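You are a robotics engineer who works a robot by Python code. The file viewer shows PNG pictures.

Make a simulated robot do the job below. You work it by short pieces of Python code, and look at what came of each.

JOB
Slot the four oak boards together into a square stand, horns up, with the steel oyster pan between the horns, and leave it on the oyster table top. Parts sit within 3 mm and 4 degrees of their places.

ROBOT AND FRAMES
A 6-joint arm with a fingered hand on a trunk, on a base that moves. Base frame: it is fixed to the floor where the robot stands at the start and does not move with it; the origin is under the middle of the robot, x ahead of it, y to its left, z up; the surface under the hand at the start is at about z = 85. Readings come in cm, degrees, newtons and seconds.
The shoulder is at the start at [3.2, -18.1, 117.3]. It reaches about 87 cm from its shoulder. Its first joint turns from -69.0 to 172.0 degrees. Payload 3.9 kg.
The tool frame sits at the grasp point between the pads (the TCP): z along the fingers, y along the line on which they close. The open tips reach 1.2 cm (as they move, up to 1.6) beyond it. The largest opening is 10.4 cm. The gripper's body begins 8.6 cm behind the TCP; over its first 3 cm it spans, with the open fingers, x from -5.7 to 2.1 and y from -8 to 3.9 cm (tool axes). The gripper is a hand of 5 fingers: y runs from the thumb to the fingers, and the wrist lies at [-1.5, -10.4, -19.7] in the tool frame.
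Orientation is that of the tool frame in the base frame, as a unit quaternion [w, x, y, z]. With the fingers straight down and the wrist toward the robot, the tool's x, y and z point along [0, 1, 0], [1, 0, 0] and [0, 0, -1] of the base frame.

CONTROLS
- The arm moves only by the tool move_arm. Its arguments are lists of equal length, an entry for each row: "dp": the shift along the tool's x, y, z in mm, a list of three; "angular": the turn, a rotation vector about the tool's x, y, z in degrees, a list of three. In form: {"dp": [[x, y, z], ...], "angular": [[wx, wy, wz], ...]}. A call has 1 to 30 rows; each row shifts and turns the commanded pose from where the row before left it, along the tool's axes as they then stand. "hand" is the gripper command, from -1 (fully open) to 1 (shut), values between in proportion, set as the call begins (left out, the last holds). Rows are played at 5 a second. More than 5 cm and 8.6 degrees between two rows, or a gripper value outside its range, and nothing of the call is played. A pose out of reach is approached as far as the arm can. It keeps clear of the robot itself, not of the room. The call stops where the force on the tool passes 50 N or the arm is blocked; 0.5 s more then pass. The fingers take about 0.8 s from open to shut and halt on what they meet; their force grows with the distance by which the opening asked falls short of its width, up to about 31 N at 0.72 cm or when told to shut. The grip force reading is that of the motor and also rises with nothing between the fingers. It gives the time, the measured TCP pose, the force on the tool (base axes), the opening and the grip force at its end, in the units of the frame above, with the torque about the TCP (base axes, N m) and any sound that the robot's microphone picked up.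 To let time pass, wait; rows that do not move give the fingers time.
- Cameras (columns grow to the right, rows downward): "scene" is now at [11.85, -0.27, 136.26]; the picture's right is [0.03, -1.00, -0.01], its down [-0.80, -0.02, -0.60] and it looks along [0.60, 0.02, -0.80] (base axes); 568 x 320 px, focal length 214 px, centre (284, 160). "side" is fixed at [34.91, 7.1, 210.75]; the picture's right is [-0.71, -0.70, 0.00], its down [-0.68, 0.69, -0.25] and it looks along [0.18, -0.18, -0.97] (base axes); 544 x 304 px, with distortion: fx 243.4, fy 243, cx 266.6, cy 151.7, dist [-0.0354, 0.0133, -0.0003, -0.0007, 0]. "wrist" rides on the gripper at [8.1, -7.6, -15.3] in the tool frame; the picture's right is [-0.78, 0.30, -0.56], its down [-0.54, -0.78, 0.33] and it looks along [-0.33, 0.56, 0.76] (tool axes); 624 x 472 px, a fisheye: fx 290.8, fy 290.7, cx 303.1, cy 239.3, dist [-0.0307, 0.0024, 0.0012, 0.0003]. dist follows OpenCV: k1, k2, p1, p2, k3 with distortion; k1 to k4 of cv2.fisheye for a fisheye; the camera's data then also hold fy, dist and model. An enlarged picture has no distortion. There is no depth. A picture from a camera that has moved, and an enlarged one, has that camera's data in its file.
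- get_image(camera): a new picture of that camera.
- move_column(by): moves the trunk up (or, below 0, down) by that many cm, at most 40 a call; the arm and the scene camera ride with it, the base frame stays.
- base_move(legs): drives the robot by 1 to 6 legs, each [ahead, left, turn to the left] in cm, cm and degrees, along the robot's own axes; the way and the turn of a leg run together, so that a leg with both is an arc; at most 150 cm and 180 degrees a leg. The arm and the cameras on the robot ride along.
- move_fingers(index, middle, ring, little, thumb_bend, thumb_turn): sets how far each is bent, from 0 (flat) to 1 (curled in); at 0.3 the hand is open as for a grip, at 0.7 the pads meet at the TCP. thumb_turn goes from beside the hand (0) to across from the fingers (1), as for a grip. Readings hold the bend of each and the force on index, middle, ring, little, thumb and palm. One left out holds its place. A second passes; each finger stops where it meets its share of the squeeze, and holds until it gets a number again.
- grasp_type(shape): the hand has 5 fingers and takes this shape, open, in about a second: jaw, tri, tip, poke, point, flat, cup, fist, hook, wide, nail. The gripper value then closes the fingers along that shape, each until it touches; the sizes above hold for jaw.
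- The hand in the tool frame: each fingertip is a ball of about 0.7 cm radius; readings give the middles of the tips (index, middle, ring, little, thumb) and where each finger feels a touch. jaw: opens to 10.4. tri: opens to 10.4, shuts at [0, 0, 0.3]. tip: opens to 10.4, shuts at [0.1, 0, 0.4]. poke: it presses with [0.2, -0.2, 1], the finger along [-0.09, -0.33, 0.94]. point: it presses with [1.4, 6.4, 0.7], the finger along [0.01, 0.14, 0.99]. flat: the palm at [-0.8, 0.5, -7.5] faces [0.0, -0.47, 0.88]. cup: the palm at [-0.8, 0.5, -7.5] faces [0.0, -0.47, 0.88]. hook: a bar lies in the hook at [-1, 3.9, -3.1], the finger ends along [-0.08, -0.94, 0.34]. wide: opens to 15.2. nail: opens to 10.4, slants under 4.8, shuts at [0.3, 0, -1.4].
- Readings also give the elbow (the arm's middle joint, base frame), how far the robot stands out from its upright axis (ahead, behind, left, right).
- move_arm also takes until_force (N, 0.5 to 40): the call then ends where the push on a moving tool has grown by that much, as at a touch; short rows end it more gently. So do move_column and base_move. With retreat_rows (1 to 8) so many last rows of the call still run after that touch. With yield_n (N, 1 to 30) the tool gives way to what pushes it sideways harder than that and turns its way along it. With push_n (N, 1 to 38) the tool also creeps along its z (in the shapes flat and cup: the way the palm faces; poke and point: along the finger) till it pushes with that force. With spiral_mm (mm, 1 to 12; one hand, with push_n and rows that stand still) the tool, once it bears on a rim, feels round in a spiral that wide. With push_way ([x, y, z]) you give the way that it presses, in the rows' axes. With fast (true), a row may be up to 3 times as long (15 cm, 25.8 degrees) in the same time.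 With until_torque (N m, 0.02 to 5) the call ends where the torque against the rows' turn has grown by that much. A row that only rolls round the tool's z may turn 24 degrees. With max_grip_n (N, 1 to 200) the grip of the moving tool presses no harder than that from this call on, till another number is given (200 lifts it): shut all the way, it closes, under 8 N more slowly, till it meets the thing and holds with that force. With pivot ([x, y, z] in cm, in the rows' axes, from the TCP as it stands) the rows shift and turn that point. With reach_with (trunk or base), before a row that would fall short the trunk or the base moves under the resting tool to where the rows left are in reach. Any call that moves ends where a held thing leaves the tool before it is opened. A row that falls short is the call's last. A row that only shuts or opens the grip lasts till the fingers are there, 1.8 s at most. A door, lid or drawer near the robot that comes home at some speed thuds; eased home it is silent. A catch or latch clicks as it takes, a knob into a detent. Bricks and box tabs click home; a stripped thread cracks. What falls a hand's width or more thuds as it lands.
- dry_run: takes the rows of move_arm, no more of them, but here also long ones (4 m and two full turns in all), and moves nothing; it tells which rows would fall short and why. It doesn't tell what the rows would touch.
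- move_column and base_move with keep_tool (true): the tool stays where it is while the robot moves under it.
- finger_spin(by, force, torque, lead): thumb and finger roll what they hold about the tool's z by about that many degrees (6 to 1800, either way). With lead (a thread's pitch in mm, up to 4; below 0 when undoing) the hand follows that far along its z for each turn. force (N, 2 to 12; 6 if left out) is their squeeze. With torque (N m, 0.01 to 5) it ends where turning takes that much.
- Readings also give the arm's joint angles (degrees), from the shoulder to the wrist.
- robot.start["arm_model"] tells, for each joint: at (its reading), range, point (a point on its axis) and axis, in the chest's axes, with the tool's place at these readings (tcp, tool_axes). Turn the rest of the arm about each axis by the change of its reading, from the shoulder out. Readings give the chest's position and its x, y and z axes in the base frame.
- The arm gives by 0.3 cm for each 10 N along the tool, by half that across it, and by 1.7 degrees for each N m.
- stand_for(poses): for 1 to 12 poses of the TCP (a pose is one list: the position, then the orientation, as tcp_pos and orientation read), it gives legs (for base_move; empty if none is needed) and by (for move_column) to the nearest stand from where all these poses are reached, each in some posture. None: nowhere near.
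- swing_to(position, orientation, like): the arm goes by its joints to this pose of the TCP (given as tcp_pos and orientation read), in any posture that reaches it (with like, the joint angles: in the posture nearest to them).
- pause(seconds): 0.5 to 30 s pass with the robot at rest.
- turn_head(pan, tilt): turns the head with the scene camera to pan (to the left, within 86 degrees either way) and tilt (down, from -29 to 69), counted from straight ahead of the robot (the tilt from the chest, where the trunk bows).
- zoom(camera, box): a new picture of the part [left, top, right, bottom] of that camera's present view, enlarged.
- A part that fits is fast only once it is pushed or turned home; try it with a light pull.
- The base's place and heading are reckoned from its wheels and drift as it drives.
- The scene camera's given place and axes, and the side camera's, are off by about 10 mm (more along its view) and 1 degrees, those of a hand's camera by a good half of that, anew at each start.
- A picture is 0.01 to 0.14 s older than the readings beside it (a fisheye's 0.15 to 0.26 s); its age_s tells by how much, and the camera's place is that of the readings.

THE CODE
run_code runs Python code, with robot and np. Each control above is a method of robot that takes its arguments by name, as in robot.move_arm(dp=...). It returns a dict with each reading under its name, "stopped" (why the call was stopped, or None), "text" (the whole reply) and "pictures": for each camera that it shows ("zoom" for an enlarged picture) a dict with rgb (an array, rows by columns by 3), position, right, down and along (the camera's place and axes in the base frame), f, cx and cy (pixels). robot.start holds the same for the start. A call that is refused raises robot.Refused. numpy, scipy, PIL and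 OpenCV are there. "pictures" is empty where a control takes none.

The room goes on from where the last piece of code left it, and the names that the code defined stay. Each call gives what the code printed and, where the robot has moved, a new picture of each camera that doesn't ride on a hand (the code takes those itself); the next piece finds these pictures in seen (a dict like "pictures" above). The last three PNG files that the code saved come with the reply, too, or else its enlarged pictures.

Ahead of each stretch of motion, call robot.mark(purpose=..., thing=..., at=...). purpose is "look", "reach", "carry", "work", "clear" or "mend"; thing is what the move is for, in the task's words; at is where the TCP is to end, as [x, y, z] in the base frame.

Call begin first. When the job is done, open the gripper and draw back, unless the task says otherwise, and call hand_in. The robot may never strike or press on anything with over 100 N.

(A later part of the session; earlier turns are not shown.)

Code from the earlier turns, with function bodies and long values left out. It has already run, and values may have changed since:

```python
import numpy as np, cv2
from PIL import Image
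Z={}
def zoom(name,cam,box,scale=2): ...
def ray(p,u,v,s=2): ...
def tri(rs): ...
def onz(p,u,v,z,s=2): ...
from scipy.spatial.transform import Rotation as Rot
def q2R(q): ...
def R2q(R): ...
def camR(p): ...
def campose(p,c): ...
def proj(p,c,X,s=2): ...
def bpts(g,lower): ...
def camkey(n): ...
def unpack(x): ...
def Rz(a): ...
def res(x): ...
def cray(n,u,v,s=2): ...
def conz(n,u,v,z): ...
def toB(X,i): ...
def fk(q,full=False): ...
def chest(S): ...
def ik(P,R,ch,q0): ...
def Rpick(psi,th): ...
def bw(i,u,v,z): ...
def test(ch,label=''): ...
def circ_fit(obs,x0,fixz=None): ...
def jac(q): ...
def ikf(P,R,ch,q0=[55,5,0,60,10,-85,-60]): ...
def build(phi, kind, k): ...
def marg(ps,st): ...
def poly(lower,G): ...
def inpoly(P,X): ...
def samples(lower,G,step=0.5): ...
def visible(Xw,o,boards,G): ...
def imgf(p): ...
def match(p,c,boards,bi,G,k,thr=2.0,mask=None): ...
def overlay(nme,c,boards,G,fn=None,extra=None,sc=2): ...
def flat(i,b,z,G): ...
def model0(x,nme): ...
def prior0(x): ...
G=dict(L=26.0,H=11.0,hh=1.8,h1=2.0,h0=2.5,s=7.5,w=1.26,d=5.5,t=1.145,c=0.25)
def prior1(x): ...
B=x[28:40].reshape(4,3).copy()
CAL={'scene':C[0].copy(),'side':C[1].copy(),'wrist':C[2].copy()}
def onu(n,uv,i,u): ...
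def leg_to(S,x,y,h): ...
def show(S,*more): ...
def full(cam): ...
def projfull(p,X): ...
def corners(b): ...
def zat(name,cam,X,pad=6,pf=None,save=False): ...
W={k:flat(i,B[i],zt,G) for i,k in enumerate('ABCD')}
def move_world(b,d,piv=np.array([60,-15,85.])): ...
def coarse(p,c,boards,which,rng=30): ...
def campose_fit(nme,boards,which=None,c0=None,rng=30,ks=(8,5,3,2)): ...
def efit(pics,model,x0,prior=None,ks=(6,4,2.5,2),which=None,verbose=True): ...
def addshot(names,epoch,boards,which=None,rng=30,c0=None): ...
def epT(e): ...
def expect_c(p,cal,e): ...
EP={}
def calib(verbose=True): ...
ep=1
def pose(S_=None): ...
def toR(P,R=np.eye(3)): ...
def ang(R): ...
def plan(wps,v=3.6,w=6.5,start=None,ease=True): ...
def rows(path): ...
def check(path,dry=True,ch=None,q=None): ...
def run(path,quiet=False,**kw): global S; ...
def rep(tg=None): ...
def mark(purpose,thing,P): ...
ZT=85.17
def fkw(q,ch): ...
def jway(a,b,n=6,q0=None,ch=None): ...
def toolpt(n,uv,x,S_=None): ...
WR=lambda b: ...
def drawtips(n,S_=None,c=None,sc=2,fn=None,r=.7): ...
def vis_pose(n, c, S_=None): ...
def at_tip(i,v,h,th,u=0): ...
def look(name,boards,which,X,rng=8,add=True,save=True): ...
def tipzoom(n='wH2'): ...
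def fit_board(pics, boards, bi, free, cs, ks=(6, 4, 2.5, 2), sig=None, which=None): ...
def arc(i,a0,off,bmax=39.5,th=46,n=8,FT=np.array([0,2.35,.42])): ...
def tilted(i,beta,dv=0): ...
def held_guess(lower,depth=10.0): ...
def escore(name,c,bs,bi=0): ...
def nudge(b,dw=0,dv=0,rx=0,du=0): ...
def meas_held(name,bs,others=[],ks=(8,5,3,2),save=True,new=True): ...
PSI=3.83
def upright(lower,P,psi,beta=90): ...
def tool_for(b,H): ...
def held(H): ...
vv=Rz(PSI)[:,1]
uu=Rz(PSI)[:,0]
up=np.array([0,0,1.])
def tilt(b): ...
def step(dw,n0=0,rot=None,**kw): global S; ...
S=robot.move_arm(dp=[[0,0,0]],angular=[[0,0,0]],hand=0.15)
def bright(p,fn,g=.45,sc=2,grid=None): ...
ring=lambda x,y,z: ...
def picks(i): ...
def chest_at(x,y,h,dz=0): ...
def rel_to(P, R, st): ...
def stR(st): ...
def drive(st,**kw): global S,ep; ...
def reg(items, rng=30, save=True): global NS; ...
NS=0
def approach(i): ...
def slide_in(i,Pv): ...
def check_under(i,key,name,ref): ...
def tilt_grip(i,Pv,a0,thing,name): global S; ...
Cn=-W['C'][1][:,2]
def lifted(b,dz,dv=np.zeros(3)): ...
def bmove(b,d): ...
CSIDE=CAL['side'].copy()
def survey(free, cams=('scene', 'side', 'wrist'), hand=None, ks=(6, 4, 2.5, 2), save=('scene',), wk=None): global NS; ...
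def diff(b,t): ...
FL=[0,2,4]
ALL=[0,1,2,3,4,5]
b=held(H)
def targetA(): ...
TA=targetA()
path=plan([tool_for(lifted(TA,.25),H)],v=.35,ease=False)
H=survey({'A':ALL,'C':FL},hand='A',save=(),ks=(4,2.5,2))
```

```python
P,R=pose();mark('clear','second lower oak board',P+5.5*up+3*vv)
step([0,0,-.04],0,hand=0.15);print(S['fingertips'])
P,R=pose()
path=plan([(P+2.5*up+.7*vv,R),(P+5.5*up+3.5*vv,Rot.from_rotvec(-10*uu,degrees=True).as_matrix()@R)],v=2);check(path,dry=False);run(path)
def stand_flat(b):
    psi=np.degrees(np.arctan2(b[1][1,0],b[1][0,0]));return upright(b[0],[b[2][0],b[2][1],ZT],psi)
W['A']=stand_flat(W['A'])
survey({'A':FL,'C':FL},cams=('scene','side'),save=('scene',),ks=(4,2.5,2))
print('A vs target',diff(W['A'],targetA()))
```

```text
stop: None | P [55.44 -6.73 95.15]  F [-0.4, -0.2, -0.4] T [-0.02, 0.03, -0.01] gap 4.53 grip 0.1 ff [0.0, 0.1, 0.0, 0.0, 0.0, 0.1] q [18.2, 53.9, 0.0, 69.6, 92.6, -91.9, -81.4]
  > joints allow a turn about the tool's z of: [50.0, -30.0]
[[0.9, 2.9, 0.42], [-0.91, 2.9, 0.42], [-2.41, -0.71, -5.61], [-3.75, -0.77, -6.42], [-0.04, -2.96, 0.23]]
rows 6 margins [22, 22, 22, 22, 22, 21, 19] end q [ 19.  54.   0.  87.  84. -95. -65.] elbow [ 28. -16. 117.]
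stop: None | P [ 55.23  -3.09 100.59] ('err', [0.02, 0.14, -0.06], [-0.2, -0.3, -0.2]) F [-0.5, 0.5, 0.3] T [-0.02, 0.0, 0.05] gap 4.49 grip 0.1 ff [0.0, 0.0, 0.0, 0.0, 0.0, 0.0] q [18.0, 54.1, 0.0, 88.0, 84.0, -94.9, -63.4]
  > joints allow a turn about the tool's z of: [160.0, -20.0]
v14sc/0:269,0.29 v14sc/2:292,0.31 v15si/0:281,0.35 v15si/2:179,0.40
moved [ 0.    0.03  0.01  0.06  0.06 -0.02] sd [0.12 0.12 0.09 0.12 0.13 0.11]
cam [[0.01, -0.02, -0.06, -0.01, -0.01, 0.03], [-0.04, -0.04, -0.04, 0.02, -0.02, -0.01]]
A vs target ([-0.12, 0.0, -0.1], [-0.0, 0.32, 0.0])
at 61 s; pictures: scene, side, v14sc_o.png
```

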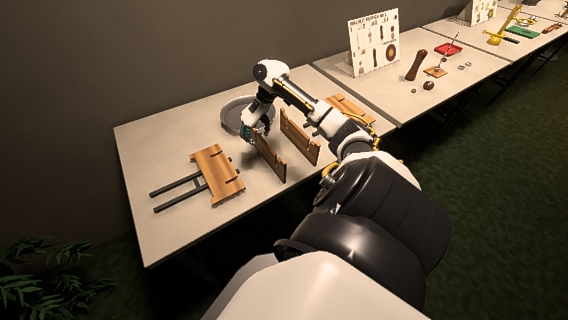

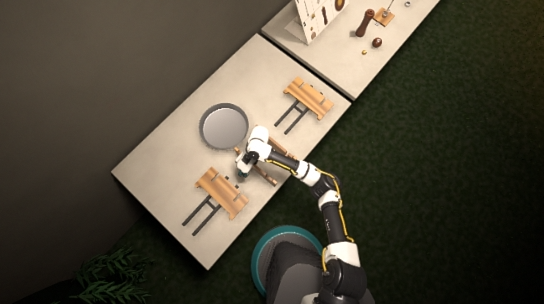

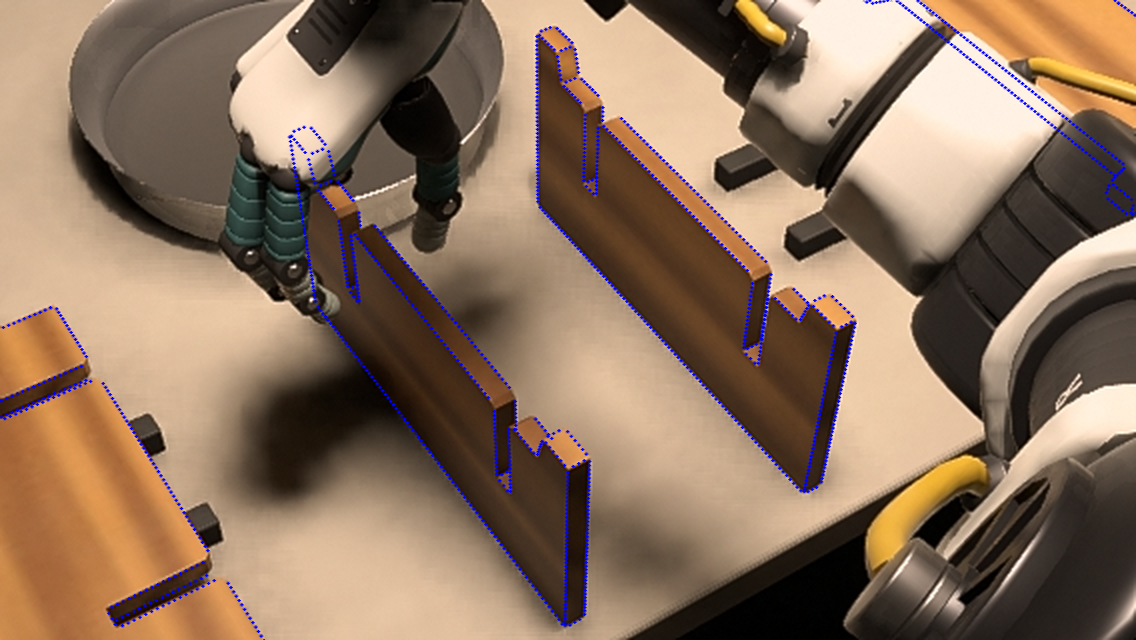

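```python
def slotpose(k):
    a,c=W['A'],W['C'];pa=a[2]+k*7.5*a[1][:,0];pc=c[2]+k*7.5*c[1][:,0];d=pc-pa
    psi=np.degrees(np.arctan2(d[1],d[0]));return upright(False,(pa+pc)/2,psi),np.linalg.norm(d)
print(slotpose(1),slotpose(-1)[1])
Hn=(False,H[1],H[2])
def ev(poses,st,q0=[40,30,0,70,30,-90,0]):
    o=[ikf(P_,R_,chest_at(*st),q0) for P_,R_ in poses];return int(min(r[1] for r in o)),o
for k in (1,-1):
    ps=[tool_for(lifted(slotpose(k)[0],dz),Hn) for dz in (0,14.5)]
    for h in (0,10,20,30):
        print(k,h,[[ev(ps,(x,y,h))[0] for y in (-10,0,10,20,30,40)] for x in (-12,-6,0)])
print([[int(marg(picks(1),(x,y,h))) for y in (36,42,48)] for x,h in ((-4,26),(-4,30),(-6,34),(-9,40))])
```

```text
((False, array([[ 0.07,  0.  , -1.  ],
       [-1.  ,  0.  , -0.07],
       [ 0.  ,  1.  ,  0.  ]]), array([ 63.35, -12.89,  85.17])), np.float64(15.142906102367403)) 15.058943481232943
1 0 [[-30, -20, -21, -22, -26, -31], [1, 12, 24, 25, -20, -26], [-3, 10, 25, 30, 36, -21]]
1 10 [[6, 19, 19, -20, -24, -30], [11, 24, 32, 36, 22, -25], [7, 23, 25, 31, 41, 21]]
1 20 [[25, 36, 37, 27, -21, -30], [23, 28, 32, 39, 38, -22], [20, 19, 17, 21, -23, -20]]
1 30 [[33, 34, 41, 41, 14, -30], [25, 24, 23, -26, -29, -20], [17, 9, -28, -39, -45, -23]]
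-1 0 [[-5, 10, 23, 28, 34, 14], [-12, 6, 14, 17, 28, 41], [-23, 1, 0, 3, 14, 31]]
-1 10 [[6, 20, 19, 23, 35, 33], [0, 7, 4, 8, -23, -21], [-10, -4, -8, -28, -33, -33]]
-1 20 [[19, 11, 9, -25, -31, -22], [7, -1, -22, -36, -40, -42], [-3, -13, -29, -40, -47, -51]]
-1 30 [[9, 1, -33, -43, -50, -53], [-1, -21, -36, -45, -54, -62], [-11, -23, -34, -48, -43, -64]]
[[5, 8, 11], [8, 12, 15], [11, 14, 18], [15, 18, 23]]
at 61 s; pictures: none, as the robot has not moved
```

```python
mark('reach','first upper oak board',bw(1,0,11,88))
drive((-7,40,35))
reg([('scene','B'),('wrist','B')],save=False)
wp=approach(1);path=plan(wp,v=2.2,w=5);check(path,dry=False);print(np.array([p for p,_ in path]).T)
```

```text
stop: None | P [ 53.38  26.38 100.5 ]  F [-0.6, -0.4, -1.1] T [-0.02, 0.0, -0.01] gap 4.49 grip 0.0 ff [0.1, 0.1, 0.0, 0.1, 0.0, 0.0] q [18.1, 54.0, 0.0, 87.8, 83.8, -95.0, -63.5]
[-6.88, 39.46, 36.0]
r16/1:288,0.25
['r16'] [-1.19  0.59 -2.04 -0.98  1.35  0.35] [0.32 0.35 0.23 0.22 0.21 0.15]
r17/1:217,0.24
['r17'] [-0.87  0.38 -0.53 -0.81  0.61  0.9 ] [0.15 0.16 0.18 0.36 0.27 0.24]
[[-0.62  0.65 -1.83 -0.94  0.42 -0.6 ]
 [ 0.02 -0.16  1.17  0.24  0.04 -0.21]
 [-0.21  0.32 -0.15  0.12  0.16  0.01]] z -0.096 sd wrist [0.04 0.04 0.07 0.05 0.05 0.06 0.06]
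{3: array([ 0.86,  0.79, -0.1 , -0.01, -0.01,  1.1 ]), 4: array([ 1.11,  0.97, -0.09,  0.01,  0.  ,  1.34])}
[('s2D', 1.1), ('w3', 2.5), ('w4', 2.1), ('r1', 1.6), ('r2', 3.1), ('w12', 2.4), ('r3', 0.8), ('r4', 1.8), ('r16', 0.8), ('r17', 1.2)]
rows 12 margins [19, 17, 14, 11, 9, 9, 9, 11, 13, 15, 18, 21, 23] end q [ 33.  29.   0.  53.  17. -92. -76.] elbow [ 29.  23. 112.]
[[ 53.3   53.76  54.63  55.62  56.48  57.2   57.78  58.2   58.46  58.55  58.58  58.6   58.62]
 [ 26.24  25.84  25.08  24.18  23.35  22.59  21.88  21.22  20.63  20.09  19.68  19.27  18.98]
 [100.48 100.45 100.24  99.72  98.97  98.03  96.92  95.7   94.41  93.04  91.    89.36  88.6 ]]
at 63 s; pictures: scene, side, 167_zoom.png, 169_zoom.png
```

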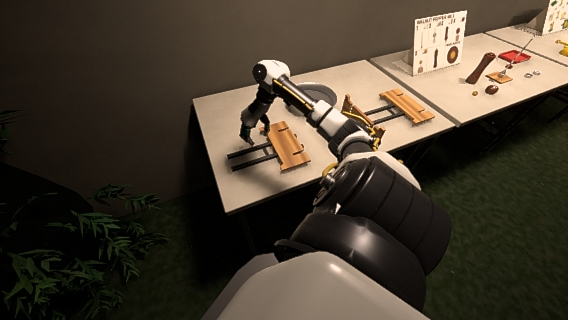

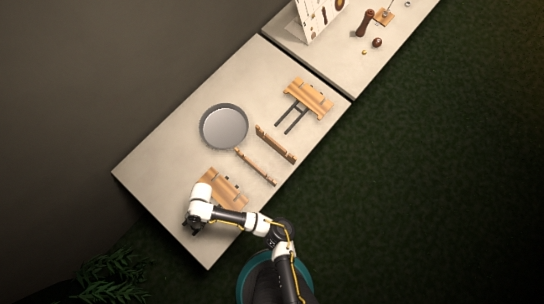

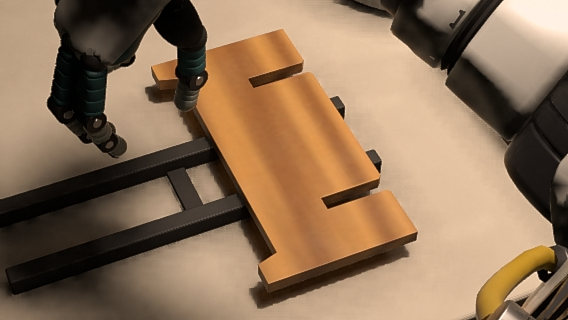

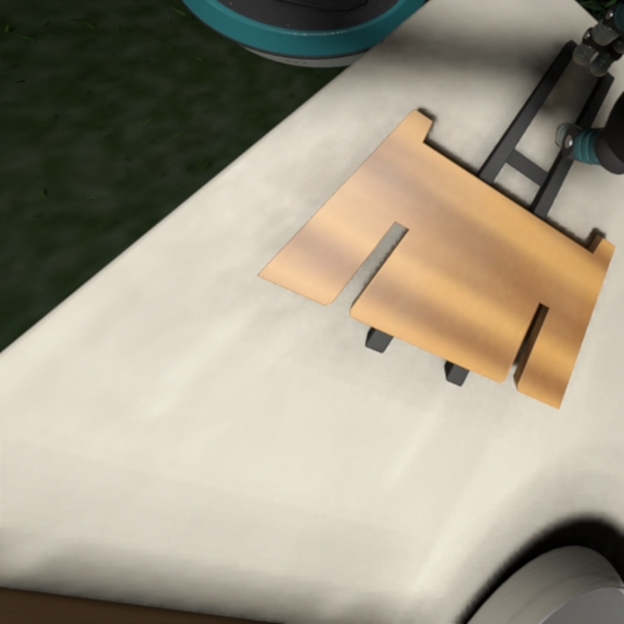

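```python
def approachU(i): return [at_tip(i,13.6,6.5,54),at_tip(i,12.6,2.8,52),at_tip(i,12.25,1.7,52)]
path=plan(approachU(1),v=2.2,w=5);check(path,dry=False)
run(path,hand=0.37)
WL=list(W.values())
Pv,Rv=look('w18',WL,[1],corners(W['B']),save=False)
for t in S['fingertips']: print(toB(Pv+Rv@t,1)-[0,0,ZT])
tipzoom()
```

```text
rows 11 margins [19, 17, 14, 11, 10, 10, 11, 13, 15, 19, 21, 23] end q [ 32.  32.   0.  56.  26. -92. -76.] elbow [ 29.  21. 112.]
stop: None | P [58.64 19.03 88.78] ('err', [0.01, 0.2, 0.13], [0.1, -0.1, -0.1]) F [0.5, -0.7, -0.1] T [0.01, 0.03, 0.02] gap 3.1 grip 0.0 ff [0.1, 0.0, 0.0, 0.1, 0.1, 0.0] q [30.8, 31.9, 0.0, 58.1, 26.1, -92.7, -75.1]
  > joints allow a turn about the tool's z of: [170.0, -20.0]
w18/1:237,0.31
['w18'] [-0.99  0.75 -0.24 -0.4  -0.22  1.21] [0.05 0.1  0.05 0.24 0.13 0.14]
vision - reading [-0.05 -0.15 -0.1 ] [-0.19 -0.03 -0.01]
[-0.88 12.33  1.76]
[ 0.92 12.32  1.79]
[ 2.4  13.54  8.28]
[ 3.52 13.85  8.88]
[-0.08  8.64  4.76]
at 67 s; pictures: scene, side, wH2.png
```

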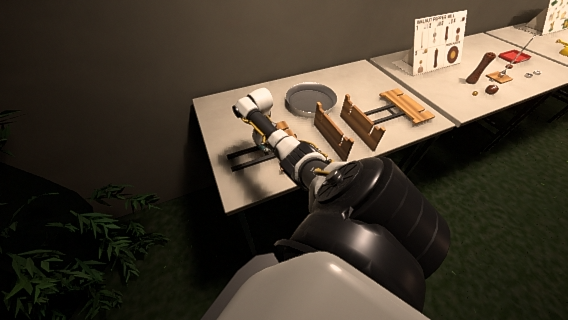

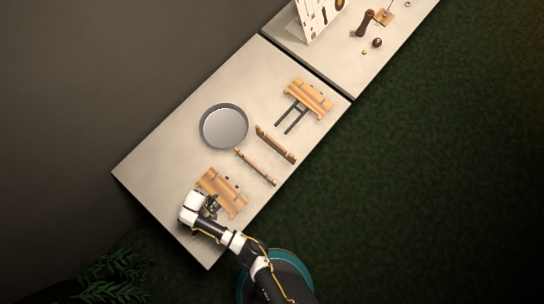

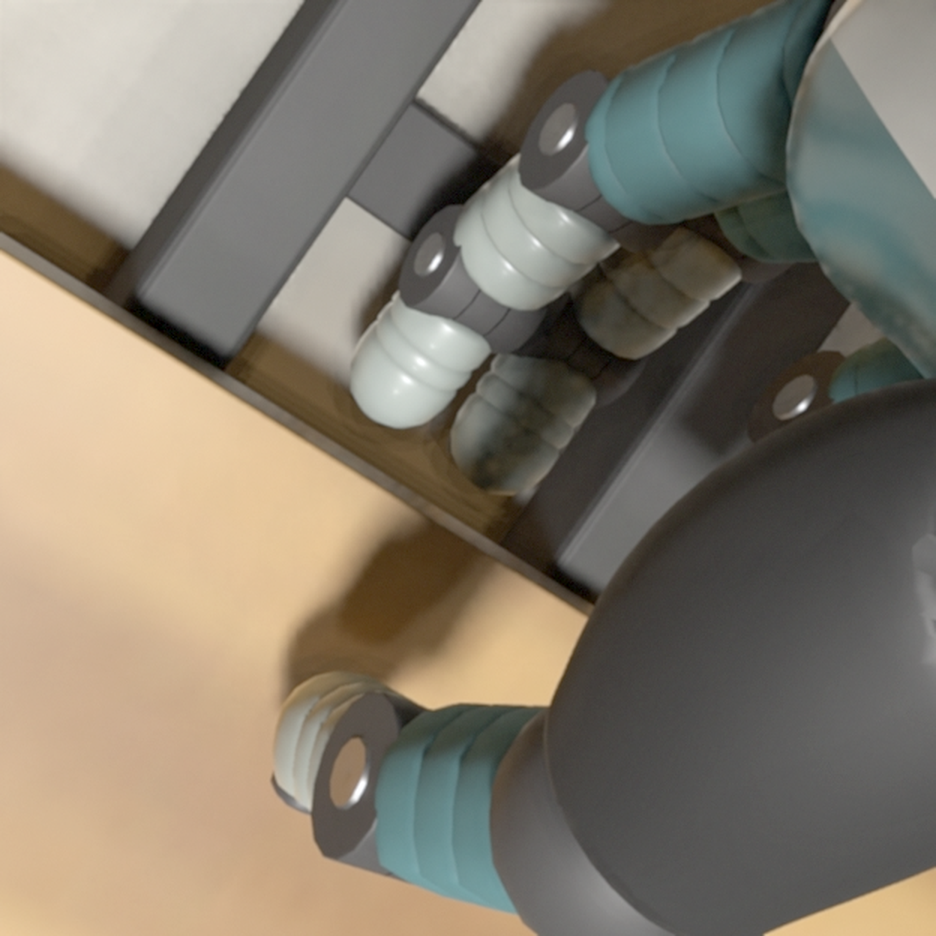

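```python
def scoop(i,Pv):
    P,R=pose();off=P-Pv
    wp=[(at_tip(i,v,h,th)[0]+off,Rpick(B[i,2],th)) for v,h,th in ((11.8,1.28,52),(11.4,1.0,52),(11.0,.85,49),(10.6,.8,46),(10.15,.79,46))]
    run(plan(wp,v=.4,w=2,ease=False))
scoop(1,Pv)
Pv,tp=check_under(1,'B','w19',None)
```

```text
stop: None | P [58.85 17.03 87.94] ('err', [0.03, -0.05, -0.05], [-0.1, -0.2, -0.0]) F [-0.4, -0.1, -0.2] T [0.03, -0.03, -0.03] gap 3.17 grip 0.0 ff [1.0, 1.1, 0.0, 0.0, 0.0, 0.1] q [31.8, 30.5, 0.0, 53.5, 18.5, -90.7, -76.5]
  > touch: [[1.0, 2.52, -0.94], [-0.81, 4.17, -0.12], -, -, -]
  > joints allow a turn about the tool's z of: [160.0, -10.0]
w19/1:232,0.34
vision - reading [ 0.03 -0.15  0.01]
[[-0.81 10.13  0.85]
 [ 1.07 10.12  0.89]
 [ 0.08  6.78  4.24]]
at 69 s; pictures: scene, side, w19_o.png
```

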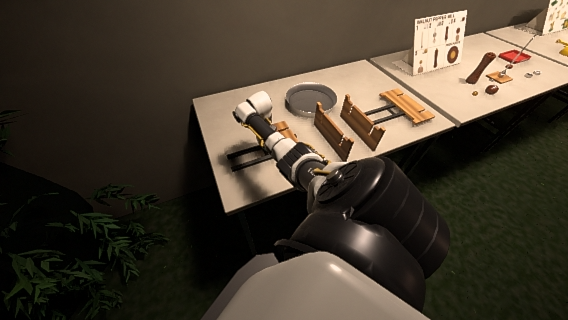

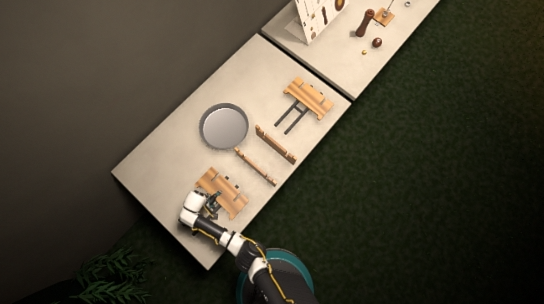

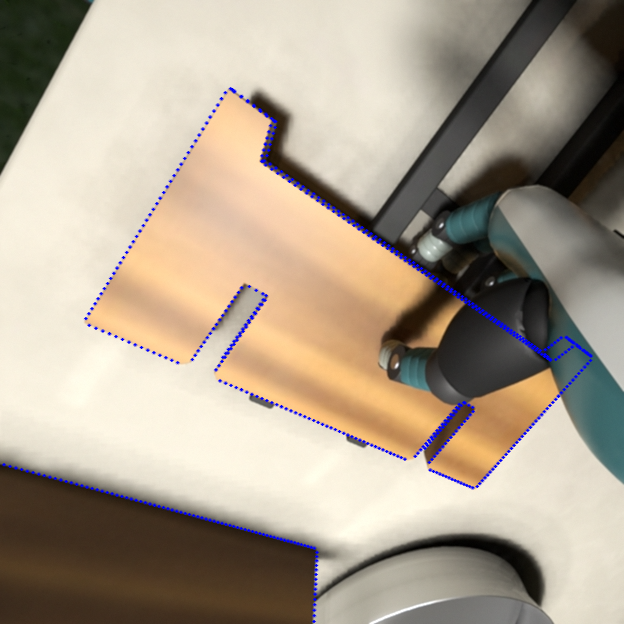

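```python
H,bB=tilt_grip(1,Pv,10.2,'first upper oak board','w20')
```

```text
rows 10 margins [25, 24, 23, 21, 20, 19, 17, 16, 15, 15, 14] end q [  30.   36.    0.   64.   24. -100.  -76.] elbow [ 29.  19. 113.]
stop: None | P [58.71 14.8  94.5 ] ('err', [-0.16, -0.08, -0.06], [-0.1, -0.2, -0.0]) F [-0.8, 0.2, -1.1] T [-0.01, -0.03, -0.02] gap 3.22 grip 0.2 ff [0.7, 0.3, 0.0, 0.0, 0.0, 0.0] q [29.2, 36.7, 0.0, 66.3, 24.8, -101.3, -74.4]
  > touch: [[0.92, 1.71, 0.22], -, -, -, -]
  > joints allow a turn about the tool's z of: [190.0, -30.0]
[170, 170, 87]
in hand: TCP in board [-0.06  9.88  1.16] rot vs ideal (tool axes) [ 6.95 -0.96 -0.77]
  tips [[-0.97, 9.85, -1.12], [0.85, 9.74, -1.23], [-0.13, 9.31, 3.5]]
stop: None | P [58.71 14.77 94.45]  F [1.2, 0.6, -0.2] T [0.04, 0.03, 0.0] gap 1.56 grip 30.6 ff [12.7, 12.8, 0.0, 0.1, 24.1, 0.2] q [29.1, 36.7, 0.0, 66.3, 24.9, -101.3, -74.4]
  > mean force: [-0.03, 0.58, -0.44]
  > touch: [[0.9, 1.65, 0.32], [-0.76, 1.76, 0.28], -, -, [0.11, 0.47, 0.11]]
  > joints allow a turn about the tool's z of: [190.0, -30.0]
[191, 191, 191]
in hand: TCP in board [-0.03  9.84  1.06] rot vs ideal (tool axes) [ 6.2  -1.25 -0.52]
  tips [[-0.94, 9.84, -1.09], [0.82, 9.71, -1.04], [-0.17, 9.81, 1.13]]
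at 73 s; pictures: scene, side, w20g_o.png
```

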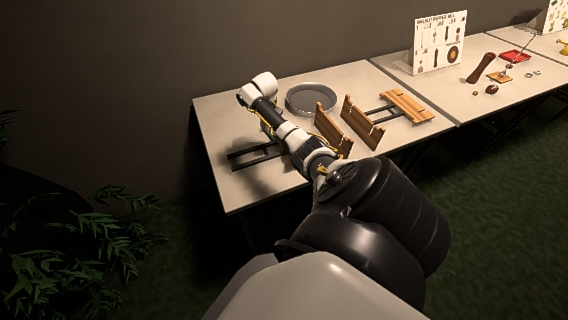

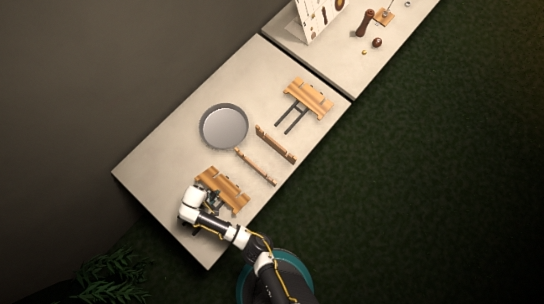

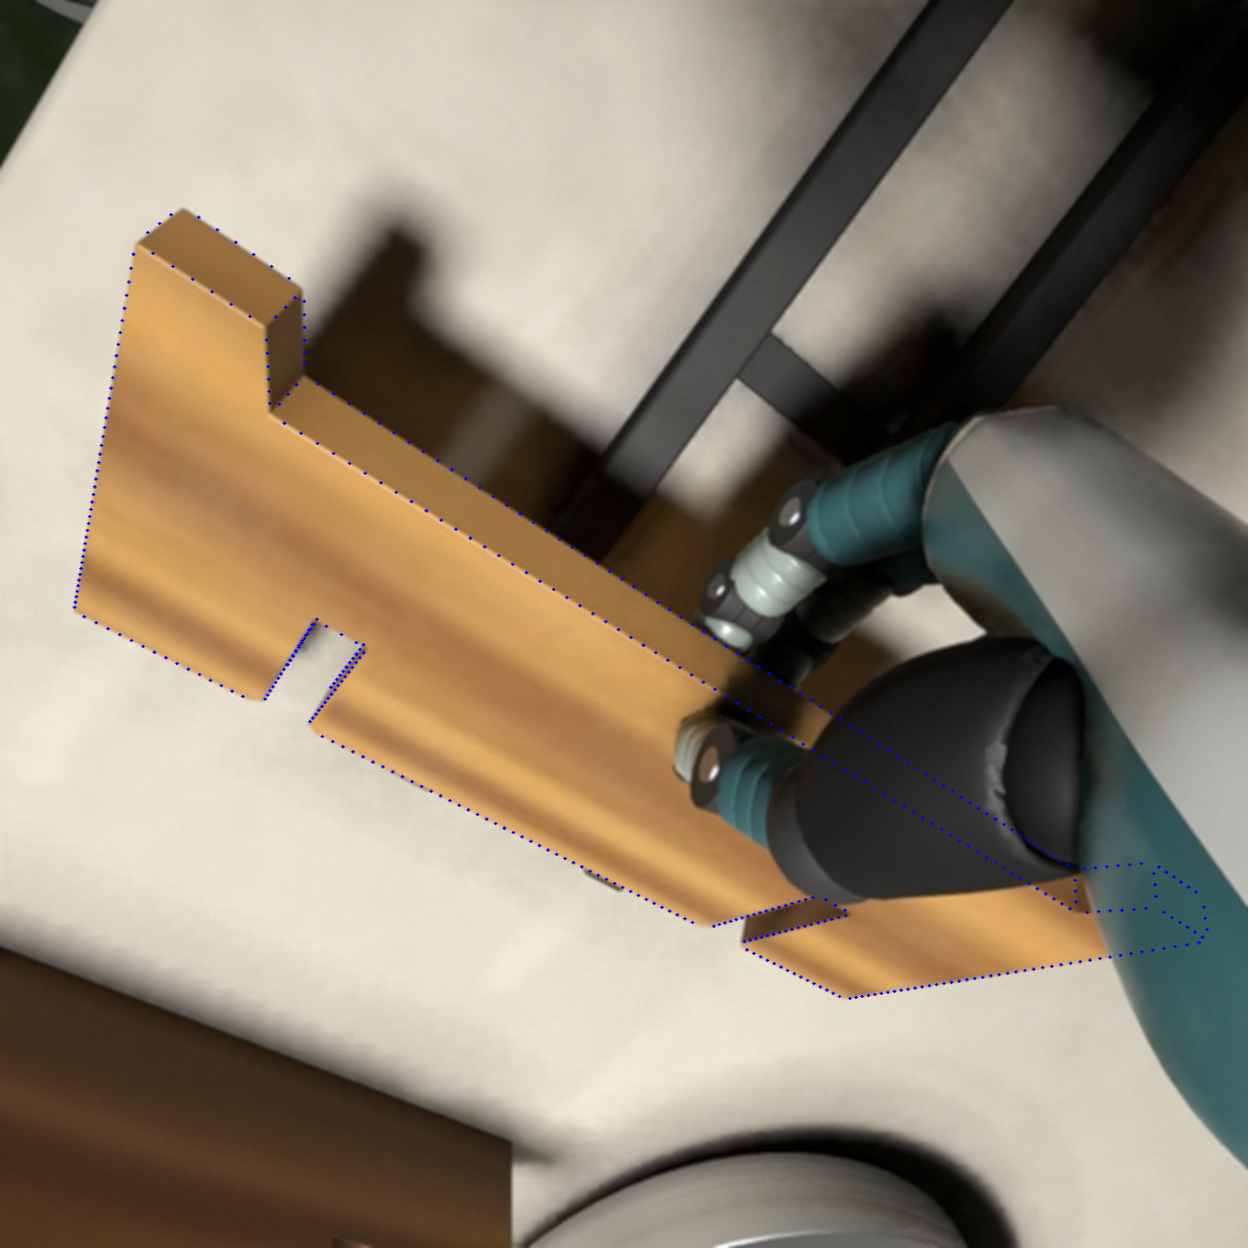

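```python
stU=(-4,22,10);TB=slotpose(1)[0]
Tn=rel_to(*tool_for(lifted(TB,15),H),stU);bn=(False,Tn[1]@H[1],Tn[0]+Tn[1]@H[2]);print(bn[2])
psn=np.degrees(np.arctan2(bn[1][1,0],bn[1][0,0]));print(psn)
def mix(f,z): 
    p=bB[2]*(1-f)+bn[2]*f;p[2]=z;return p
wp=[tool_for(upright(False,bB[2]+1.2*up+.9*vv,PSI,45),H),tool_for(upright(False,mix(.3,90.5),PSI-12,65),H),tool_for(upright(False,mix(.62,94),PSI-38,84),H),Tn]
path=plan(wp,v=2.5,w=5.5);check(path);print(np.array([(p+r@H[2]) for p,r in path]).T)
```

```text
[ 69.07  36.43 100.16]
-61.0489114374926
rows 19 margins [14, 13, 12, 12, 13, 15, 16, 17, 19, 22, 26, 30, 34, 37, 38, 39, 39, 38, 37, 36] end q [ 38.  33.   0.  83.  31. -78.   2.] elbow [ 31.  22. 115.]
every row is in reach
fingertips at the last pose, as now bent (base frame): [[69.6, 38.9, 110.0], [70.4, 37.4, 110.0], [68.3, 34.1, 116.1], [68.8, 33.1, 116.7], [68.1, 37.1, 110.1]]
[[ 59.42  59.36  59.37  59.77  60.5   61.34  62.07  62.53  62.96  63.4   63.89  64.41  64.96  65.52  66.13  66.79  67.48  68.19  68.77  69.07]
 [  7.91   8.21   8.93  10.23  11.95  13.85  15.7   17.31  18.81  20.26  21.68  23.08  24.48  25.92  27.56  29.43  31.49  33.68  35.5   36.43]
 [ 87.35  87.86  88.63  89.15  89.54  89.89  90.28  90.77  91.23  91.68  92.18  92.74  93.4   94.18  95.11  96.15  97.31  98.57  99.62 100.16]]
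at 73 s; pictures: scene, side
```

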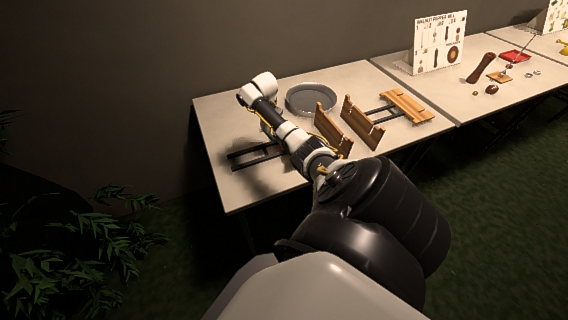

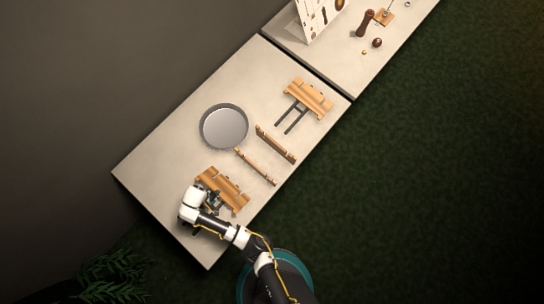

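```python
mark('carry','first upper oak board',tool_for(TB,H)[0])
run(path)
b=held(H);H,bB=meas_held('w21',[b,nudge(b,rx=2),nudge(b,rx=-2)],save=False)
low=min(corners(bB)[:,2]);print(low)
if low>99.3 and S['grasp_force']>25:
    drive(stU)
    W['B']=held(H)
    reg([('scene','AC'),('scene','D')])
    W['B']=held(H);print(W['B'][2],TB[2])
```

```text
stop: None | P [ 68.11  35.81 110.37] ('err', [-0.02, -0.14, 0.36], [0.3, 0.0, -0.1]) F [-0.6, 0.2, -2.9] T [-0.03, 0.02, -0.02] gap 1.53 grip 30.5 ff [12.7, 12.9, 0.0, 0.1, 25.5, 0.0] q [37.7, 33.4, 0.0, 84.0, 30.5, -79.3, 2.8]
  > touch: [[0.86, 1.6, 0.3], [-0.84, 1.63, 0.24], -, -, [0.06, 0.47, 0.09]]
  > joints allow a turn about the tool's z of: [110.0, -60.0]
[160, 160, 161]
in hand: TCP in board [-0.19  9.77  1.09] rot vs ideal (tool axes) [ 6.03 -1.63  0.01]
  tips [[-1.11, 9.66, -0.96], [0.65, 9.64, -1.02], [-0.33, 9.75, 1.15]]
100.57750109052631
stop: None | P [ 62.47 -13.78 110.21]  F [-0.5, 0.7, -2.1] T [0.01, 0.0, -0.01] gap 1.52 grip 30.5 ff [12.4, 12.5, 0.0, 0.1, 25.0, 0.0] q [37.9, 33.4, 0.0, 83.7, 30.5, -79.3, 2.5]
  > touch: [[0.85, 1.64, 0.33], [-0.81, 1.61, 0.33], -, -, [0.14, 0.4, 0.13]]
[-3.84, 20.75, 11.2]
r18/0:267,0.24 r18/2:234,0.34
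['r18'] [-0.74  0.89 -2.49 -1.07  0.95  0.04] [0.18 0.23 0.12 0.15 0.13 0.09]
r19/3:298,0.20
['r19'] [-0.95  0.89 -2.58 -1.07  1.03  0.04] [0.32 0.26 0.26 0.15 0.15 0.08]
[[-0.62  0.64 -1.83 -0.95  0.41 -0.61]
 [ 0.02 -0.16  1.2   0.24  0.04 -0.21]
 [-0.22  0.32 -0.12  0.12  0.16 -0.  ]] z -0.118 sd wrist [0.04 0.04 0.07 0.05 0.04 0.06 0.06]
{4: array([ 1.15,  1.05, -0.11,  0.02,  0.  ,  1.37]), 5: array([ 0.86,  0.29, -0.13, -0.01, -0.01,  0.81])}
[('r1', 1.6), ('r2', 3.0), ('w12', 2.2), ('r3', 0.9), ('r4', 1.7), ('r16', 0.9), ('r17', 1.4), ('w18', 1.5), ('r18', 1.1), ('r19', 0.9)]
[ 63.84 -13.21 100.48] [ 63.35 -12.89  85.17]
at 80 s; pictures: scene, side, r18_o.png, r19_o.png
```

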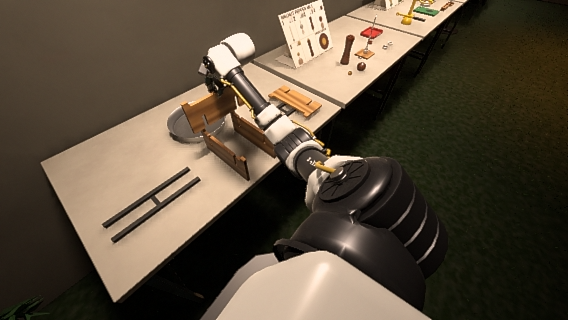

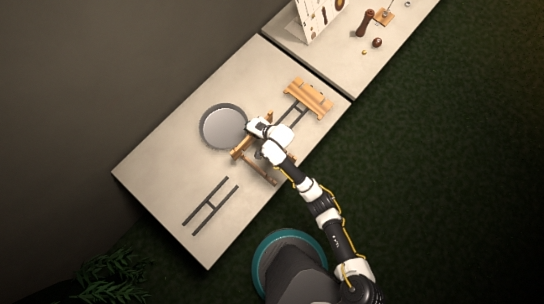

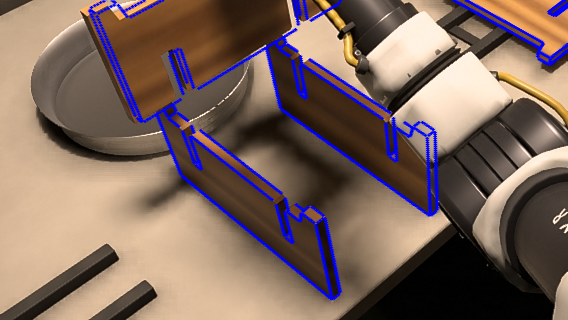

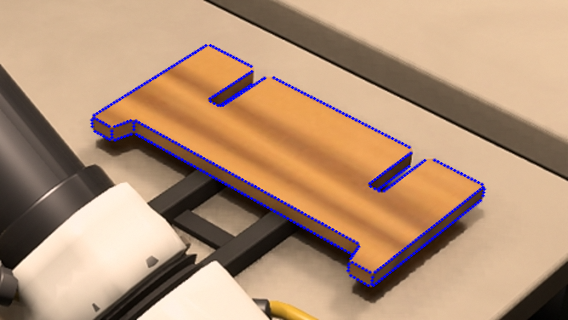

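```python
H=survey({'B':ALL,'A':FL,'C':FL},hand='B',wk=['B','A','C'],save=())
TB=slotpose(1)[0];print(diff(W['B'],TB),slotpose(1)[1])
run(plan([tool_for(lifted(TB,13.2),H),tool_for(lifted(TB,11.7),H)],v=.9,ease=False))
W['B']=held(H)
H=survey({'B':ALL,'A':FL,'C':FL},hand='B',wk=['B','A','C'],save=('scene','wrist'),ks=(4,2.5,2))
TB=slotpose(1)[0];print(diff(W['B'],TB),slotpose(1)[1],diff(W['A'],targetA()))
```

```text
v20sc/1:278,0.38 v20sc/0:267,0.25 v20sc/2:240,0.36 v21si/1:269,0.37 v21si/0:264,0.31 v21si/2:216,0.52 v22wr/1:242,0.44 v22wr/0:182,0.49 v22wr/2:234,0.40
moved [ 0.1  -0.05  0.05  0.2  -0.46  0.28 -0.15  0.07 -0.09 -0.17  0.05  0.02] sd [0.08 0.05 0.08 0.16 0.11 0.14 0.08 0.08 0.08 0.08 0.09 0.12]
cam [[0.06, -0.0, -0.05, 0.0, 0.05, -0.03], [0.02, 0.01, -0.07, 0.01, 0.02, -0.01], [-0.0, -0.06, 0.06, 0.03, -0.03, 0.07]]
([0.41, 15.26, -0.59], [0.22, -0.56, 0.38]) 15.106759708675312
stop: None | P [ 62.23 -12.85 106.75] ('err', [0.07, -0.07, 0.05], [-0.0, 0.3, -0.0]) F [0.0, 0.7, -2.6] T [0.0, 0.05, 0.0] gap 1.52 grip 31.3 ff [12.5, 12.5, 0.0, 0.1, 25.0, 0.0] q [33.9, 33.2, 0.0, 83.4, 31.2, -75.5, 2.3]
  > touch: [[0.91, 1.53, 0.24], [-0.78, 1.6, 0.29], -, -, [0.06, 0.38, 0.1]]
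  > joints allow a turn about the tool's z of: [120.0, -60.0]
v23sc/1:277,0.38 v23sc/0:245,0.24 v23sc/2:226,0.38 v24si/1:272,0.34 v24si/0:272,0.31 v24si/2:203,0.47 v25wr/1:247,0.43 v25wr/0:164,0.48 v25wr/2:216,0.40
moved [-0.13 -0.01  0.05 -0.   -0.04  0.14  0.02 -0.09  0.03  0.06 -0.08  0.07] sd [0.08 0.04 0.08 0.15 0.1  0.13 0.08 0.08 0.08 0.08 0.09 0.12]
cam [[0.07, 0.01, -0.01, -0.02, 0.04, -0.01], [-0.01, 0.01, -0.08, -0.01, -0.0, 0.0], [-0.0, -0.06, 0.03, 0.01, -0.0, 0.04]]
([0.05, 11.74, 0.08], [-0.32, -0.24, 0.12]) 15.117218688307362 ([-0.12, 0.0, -0.09], [-0.0, 0.18, 0.0])
at 82 s; pictures: scene, side, v23sc_o.png, v25wr_o.png
```

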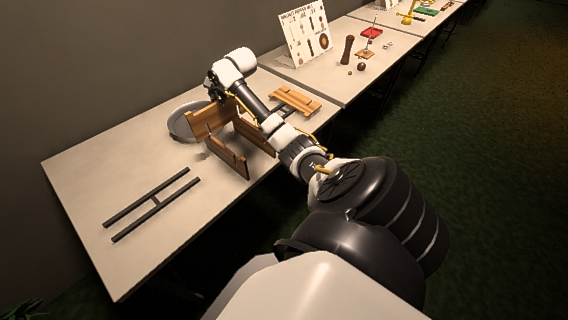

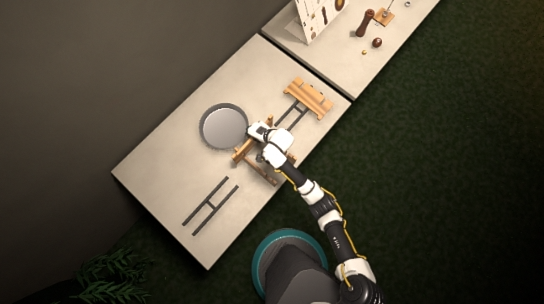

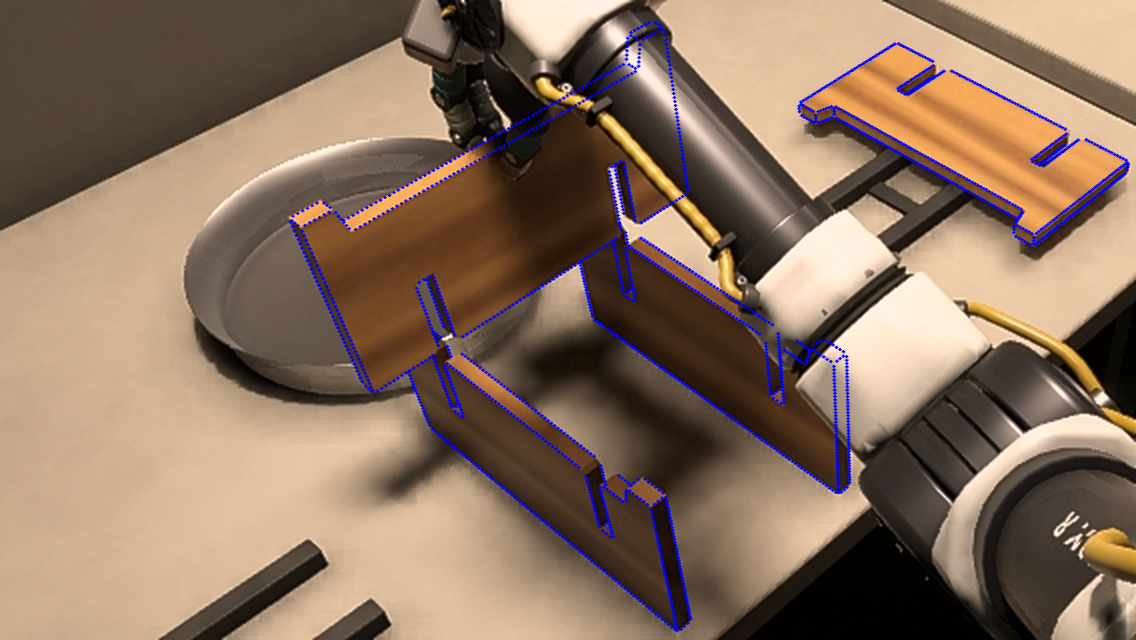

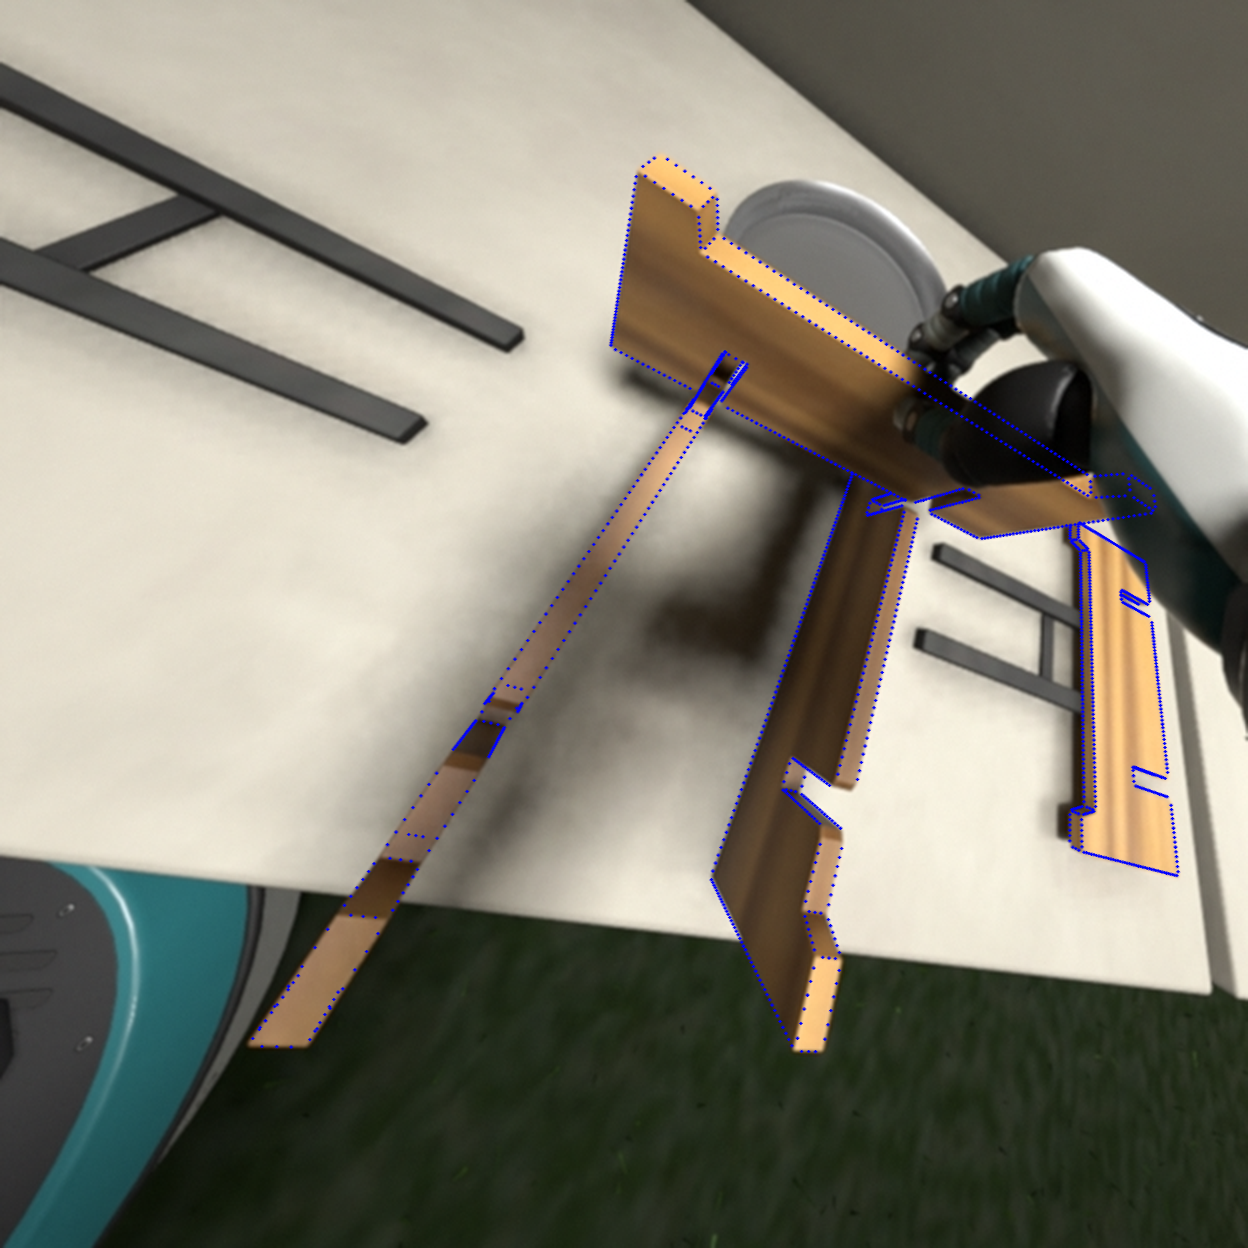

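```python
def arm_clear(P_,R_,keys,ch=None,q0=None):
    q,m,pt=ikf(*toR(P_,R_),ch or chest(S),S['joint angles'] if q0 is None else q0)
    X=np.array([toR(W[k][2]+W[k][1]@[u,v,0])[0] for k in keys for u,v in ((-13,12.8),(-11,12.8),(13,12.8),(11,12.8),(0,11),(-6,11),(6,11))])
    def sd(a,b):
        t=np.clip((X-a)@(b-a)/((b-a)@(b-a)),0,1);return np.linalg.norm(X-a-t[:,None]*(b-a),axis=1).min()
    return round(sd(pt[2],pt[4]),1),round(sd(pt[1],pt[2]),1),pt[2].round(0),int(m)
print(arm_clear(*tool_for(TB,H),'AC'))
mark('work','first upper oak board',tool_for(TB,H)[0])
path=plan([tool_for(lifted(TB,11.3),H),tool_for(lifted(TB,9.3),H)],v=.3,ease=False)
run(path,until_force=6)
W['B']=held(H)
H=survey({'B':ALL,'A':ALL,'C':ALL},hand='B',wk=['B','A','C'],save=('scene',),ks=(4,2.5,2))
print(diff(W['B'],TB),diff(W['A'],stand_flat(W['A'])),diff(W['C'],stand_flat(W['C'])))
```

```text
(np.float64(16.4), np.float64(26.1), array([ 20.,  -9., 111.]), 49)
stop: None | P [ 62.22 -12.7  104.12] ('err', [-0.03, 0.13, -0.18], [-0.1, -0.5, -0.3]) F [-1.0, -0.3, -1.9] T [0.05, 0.06, 0.05] gap 1.54 grip 31.1 ff [12.5, 12.3, 0.1, 0.0, 25.0, 0.0] q [31.6, 32.4, 0.0, 82.1, 30.8, -71.4, 1.7]
  > touch: [[0.78, 1.63, 0.28], [-0.75, 1.61, 0.3], -, -, [0.08, 0.45, 0.18]]
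  > joints allow a turn about the tool's z of: [110.0, -60.0]
v26sc/1:263,0.39 v26sc/0:237,0.25 v26sc/2:193,0.40 v27si/1:262,0.33 v27si/0:278,0.31 v27si/2:186,0.48 v28wr/1:242,0.44 v28wr/0:160,0.49 v28wr/2:205,0.33
moved [ 0.06 -0.01 -0.07  0.13 -0.7  -0.41  0.02 -0.1  -0.04  0.09 -0.    0.02  0.02 -0.16 -0.04 -0.58  0.11  0.16] sd [0.08 0.09 0.08 0.15 0.1  0.14 0.08 0.09 0.08 0.13 0.08 0.21 0.09 0.1  0.09 0.16 0.13 0.2 ]
cam [[0.05, 0.03, 0.01, -0.06, 0.04, -0.01], [-0.01, 0.03, -0.05, -0.02, -0.01, 0.03], [0.01, -0.05, 0.02, 0.02, 0.03, -0.02]]
([-0.07, 9.11, -0.14], [0.62, -0.95, -0.26]) ([0.0, -0.1, -0.0], [0.09, 0.0, 0.02]) ([0.0, -0.16, -0.0], [-0.58, -0.0, 0.16])
at 84 s; pictures: scene, side, v26sc_o.png
```

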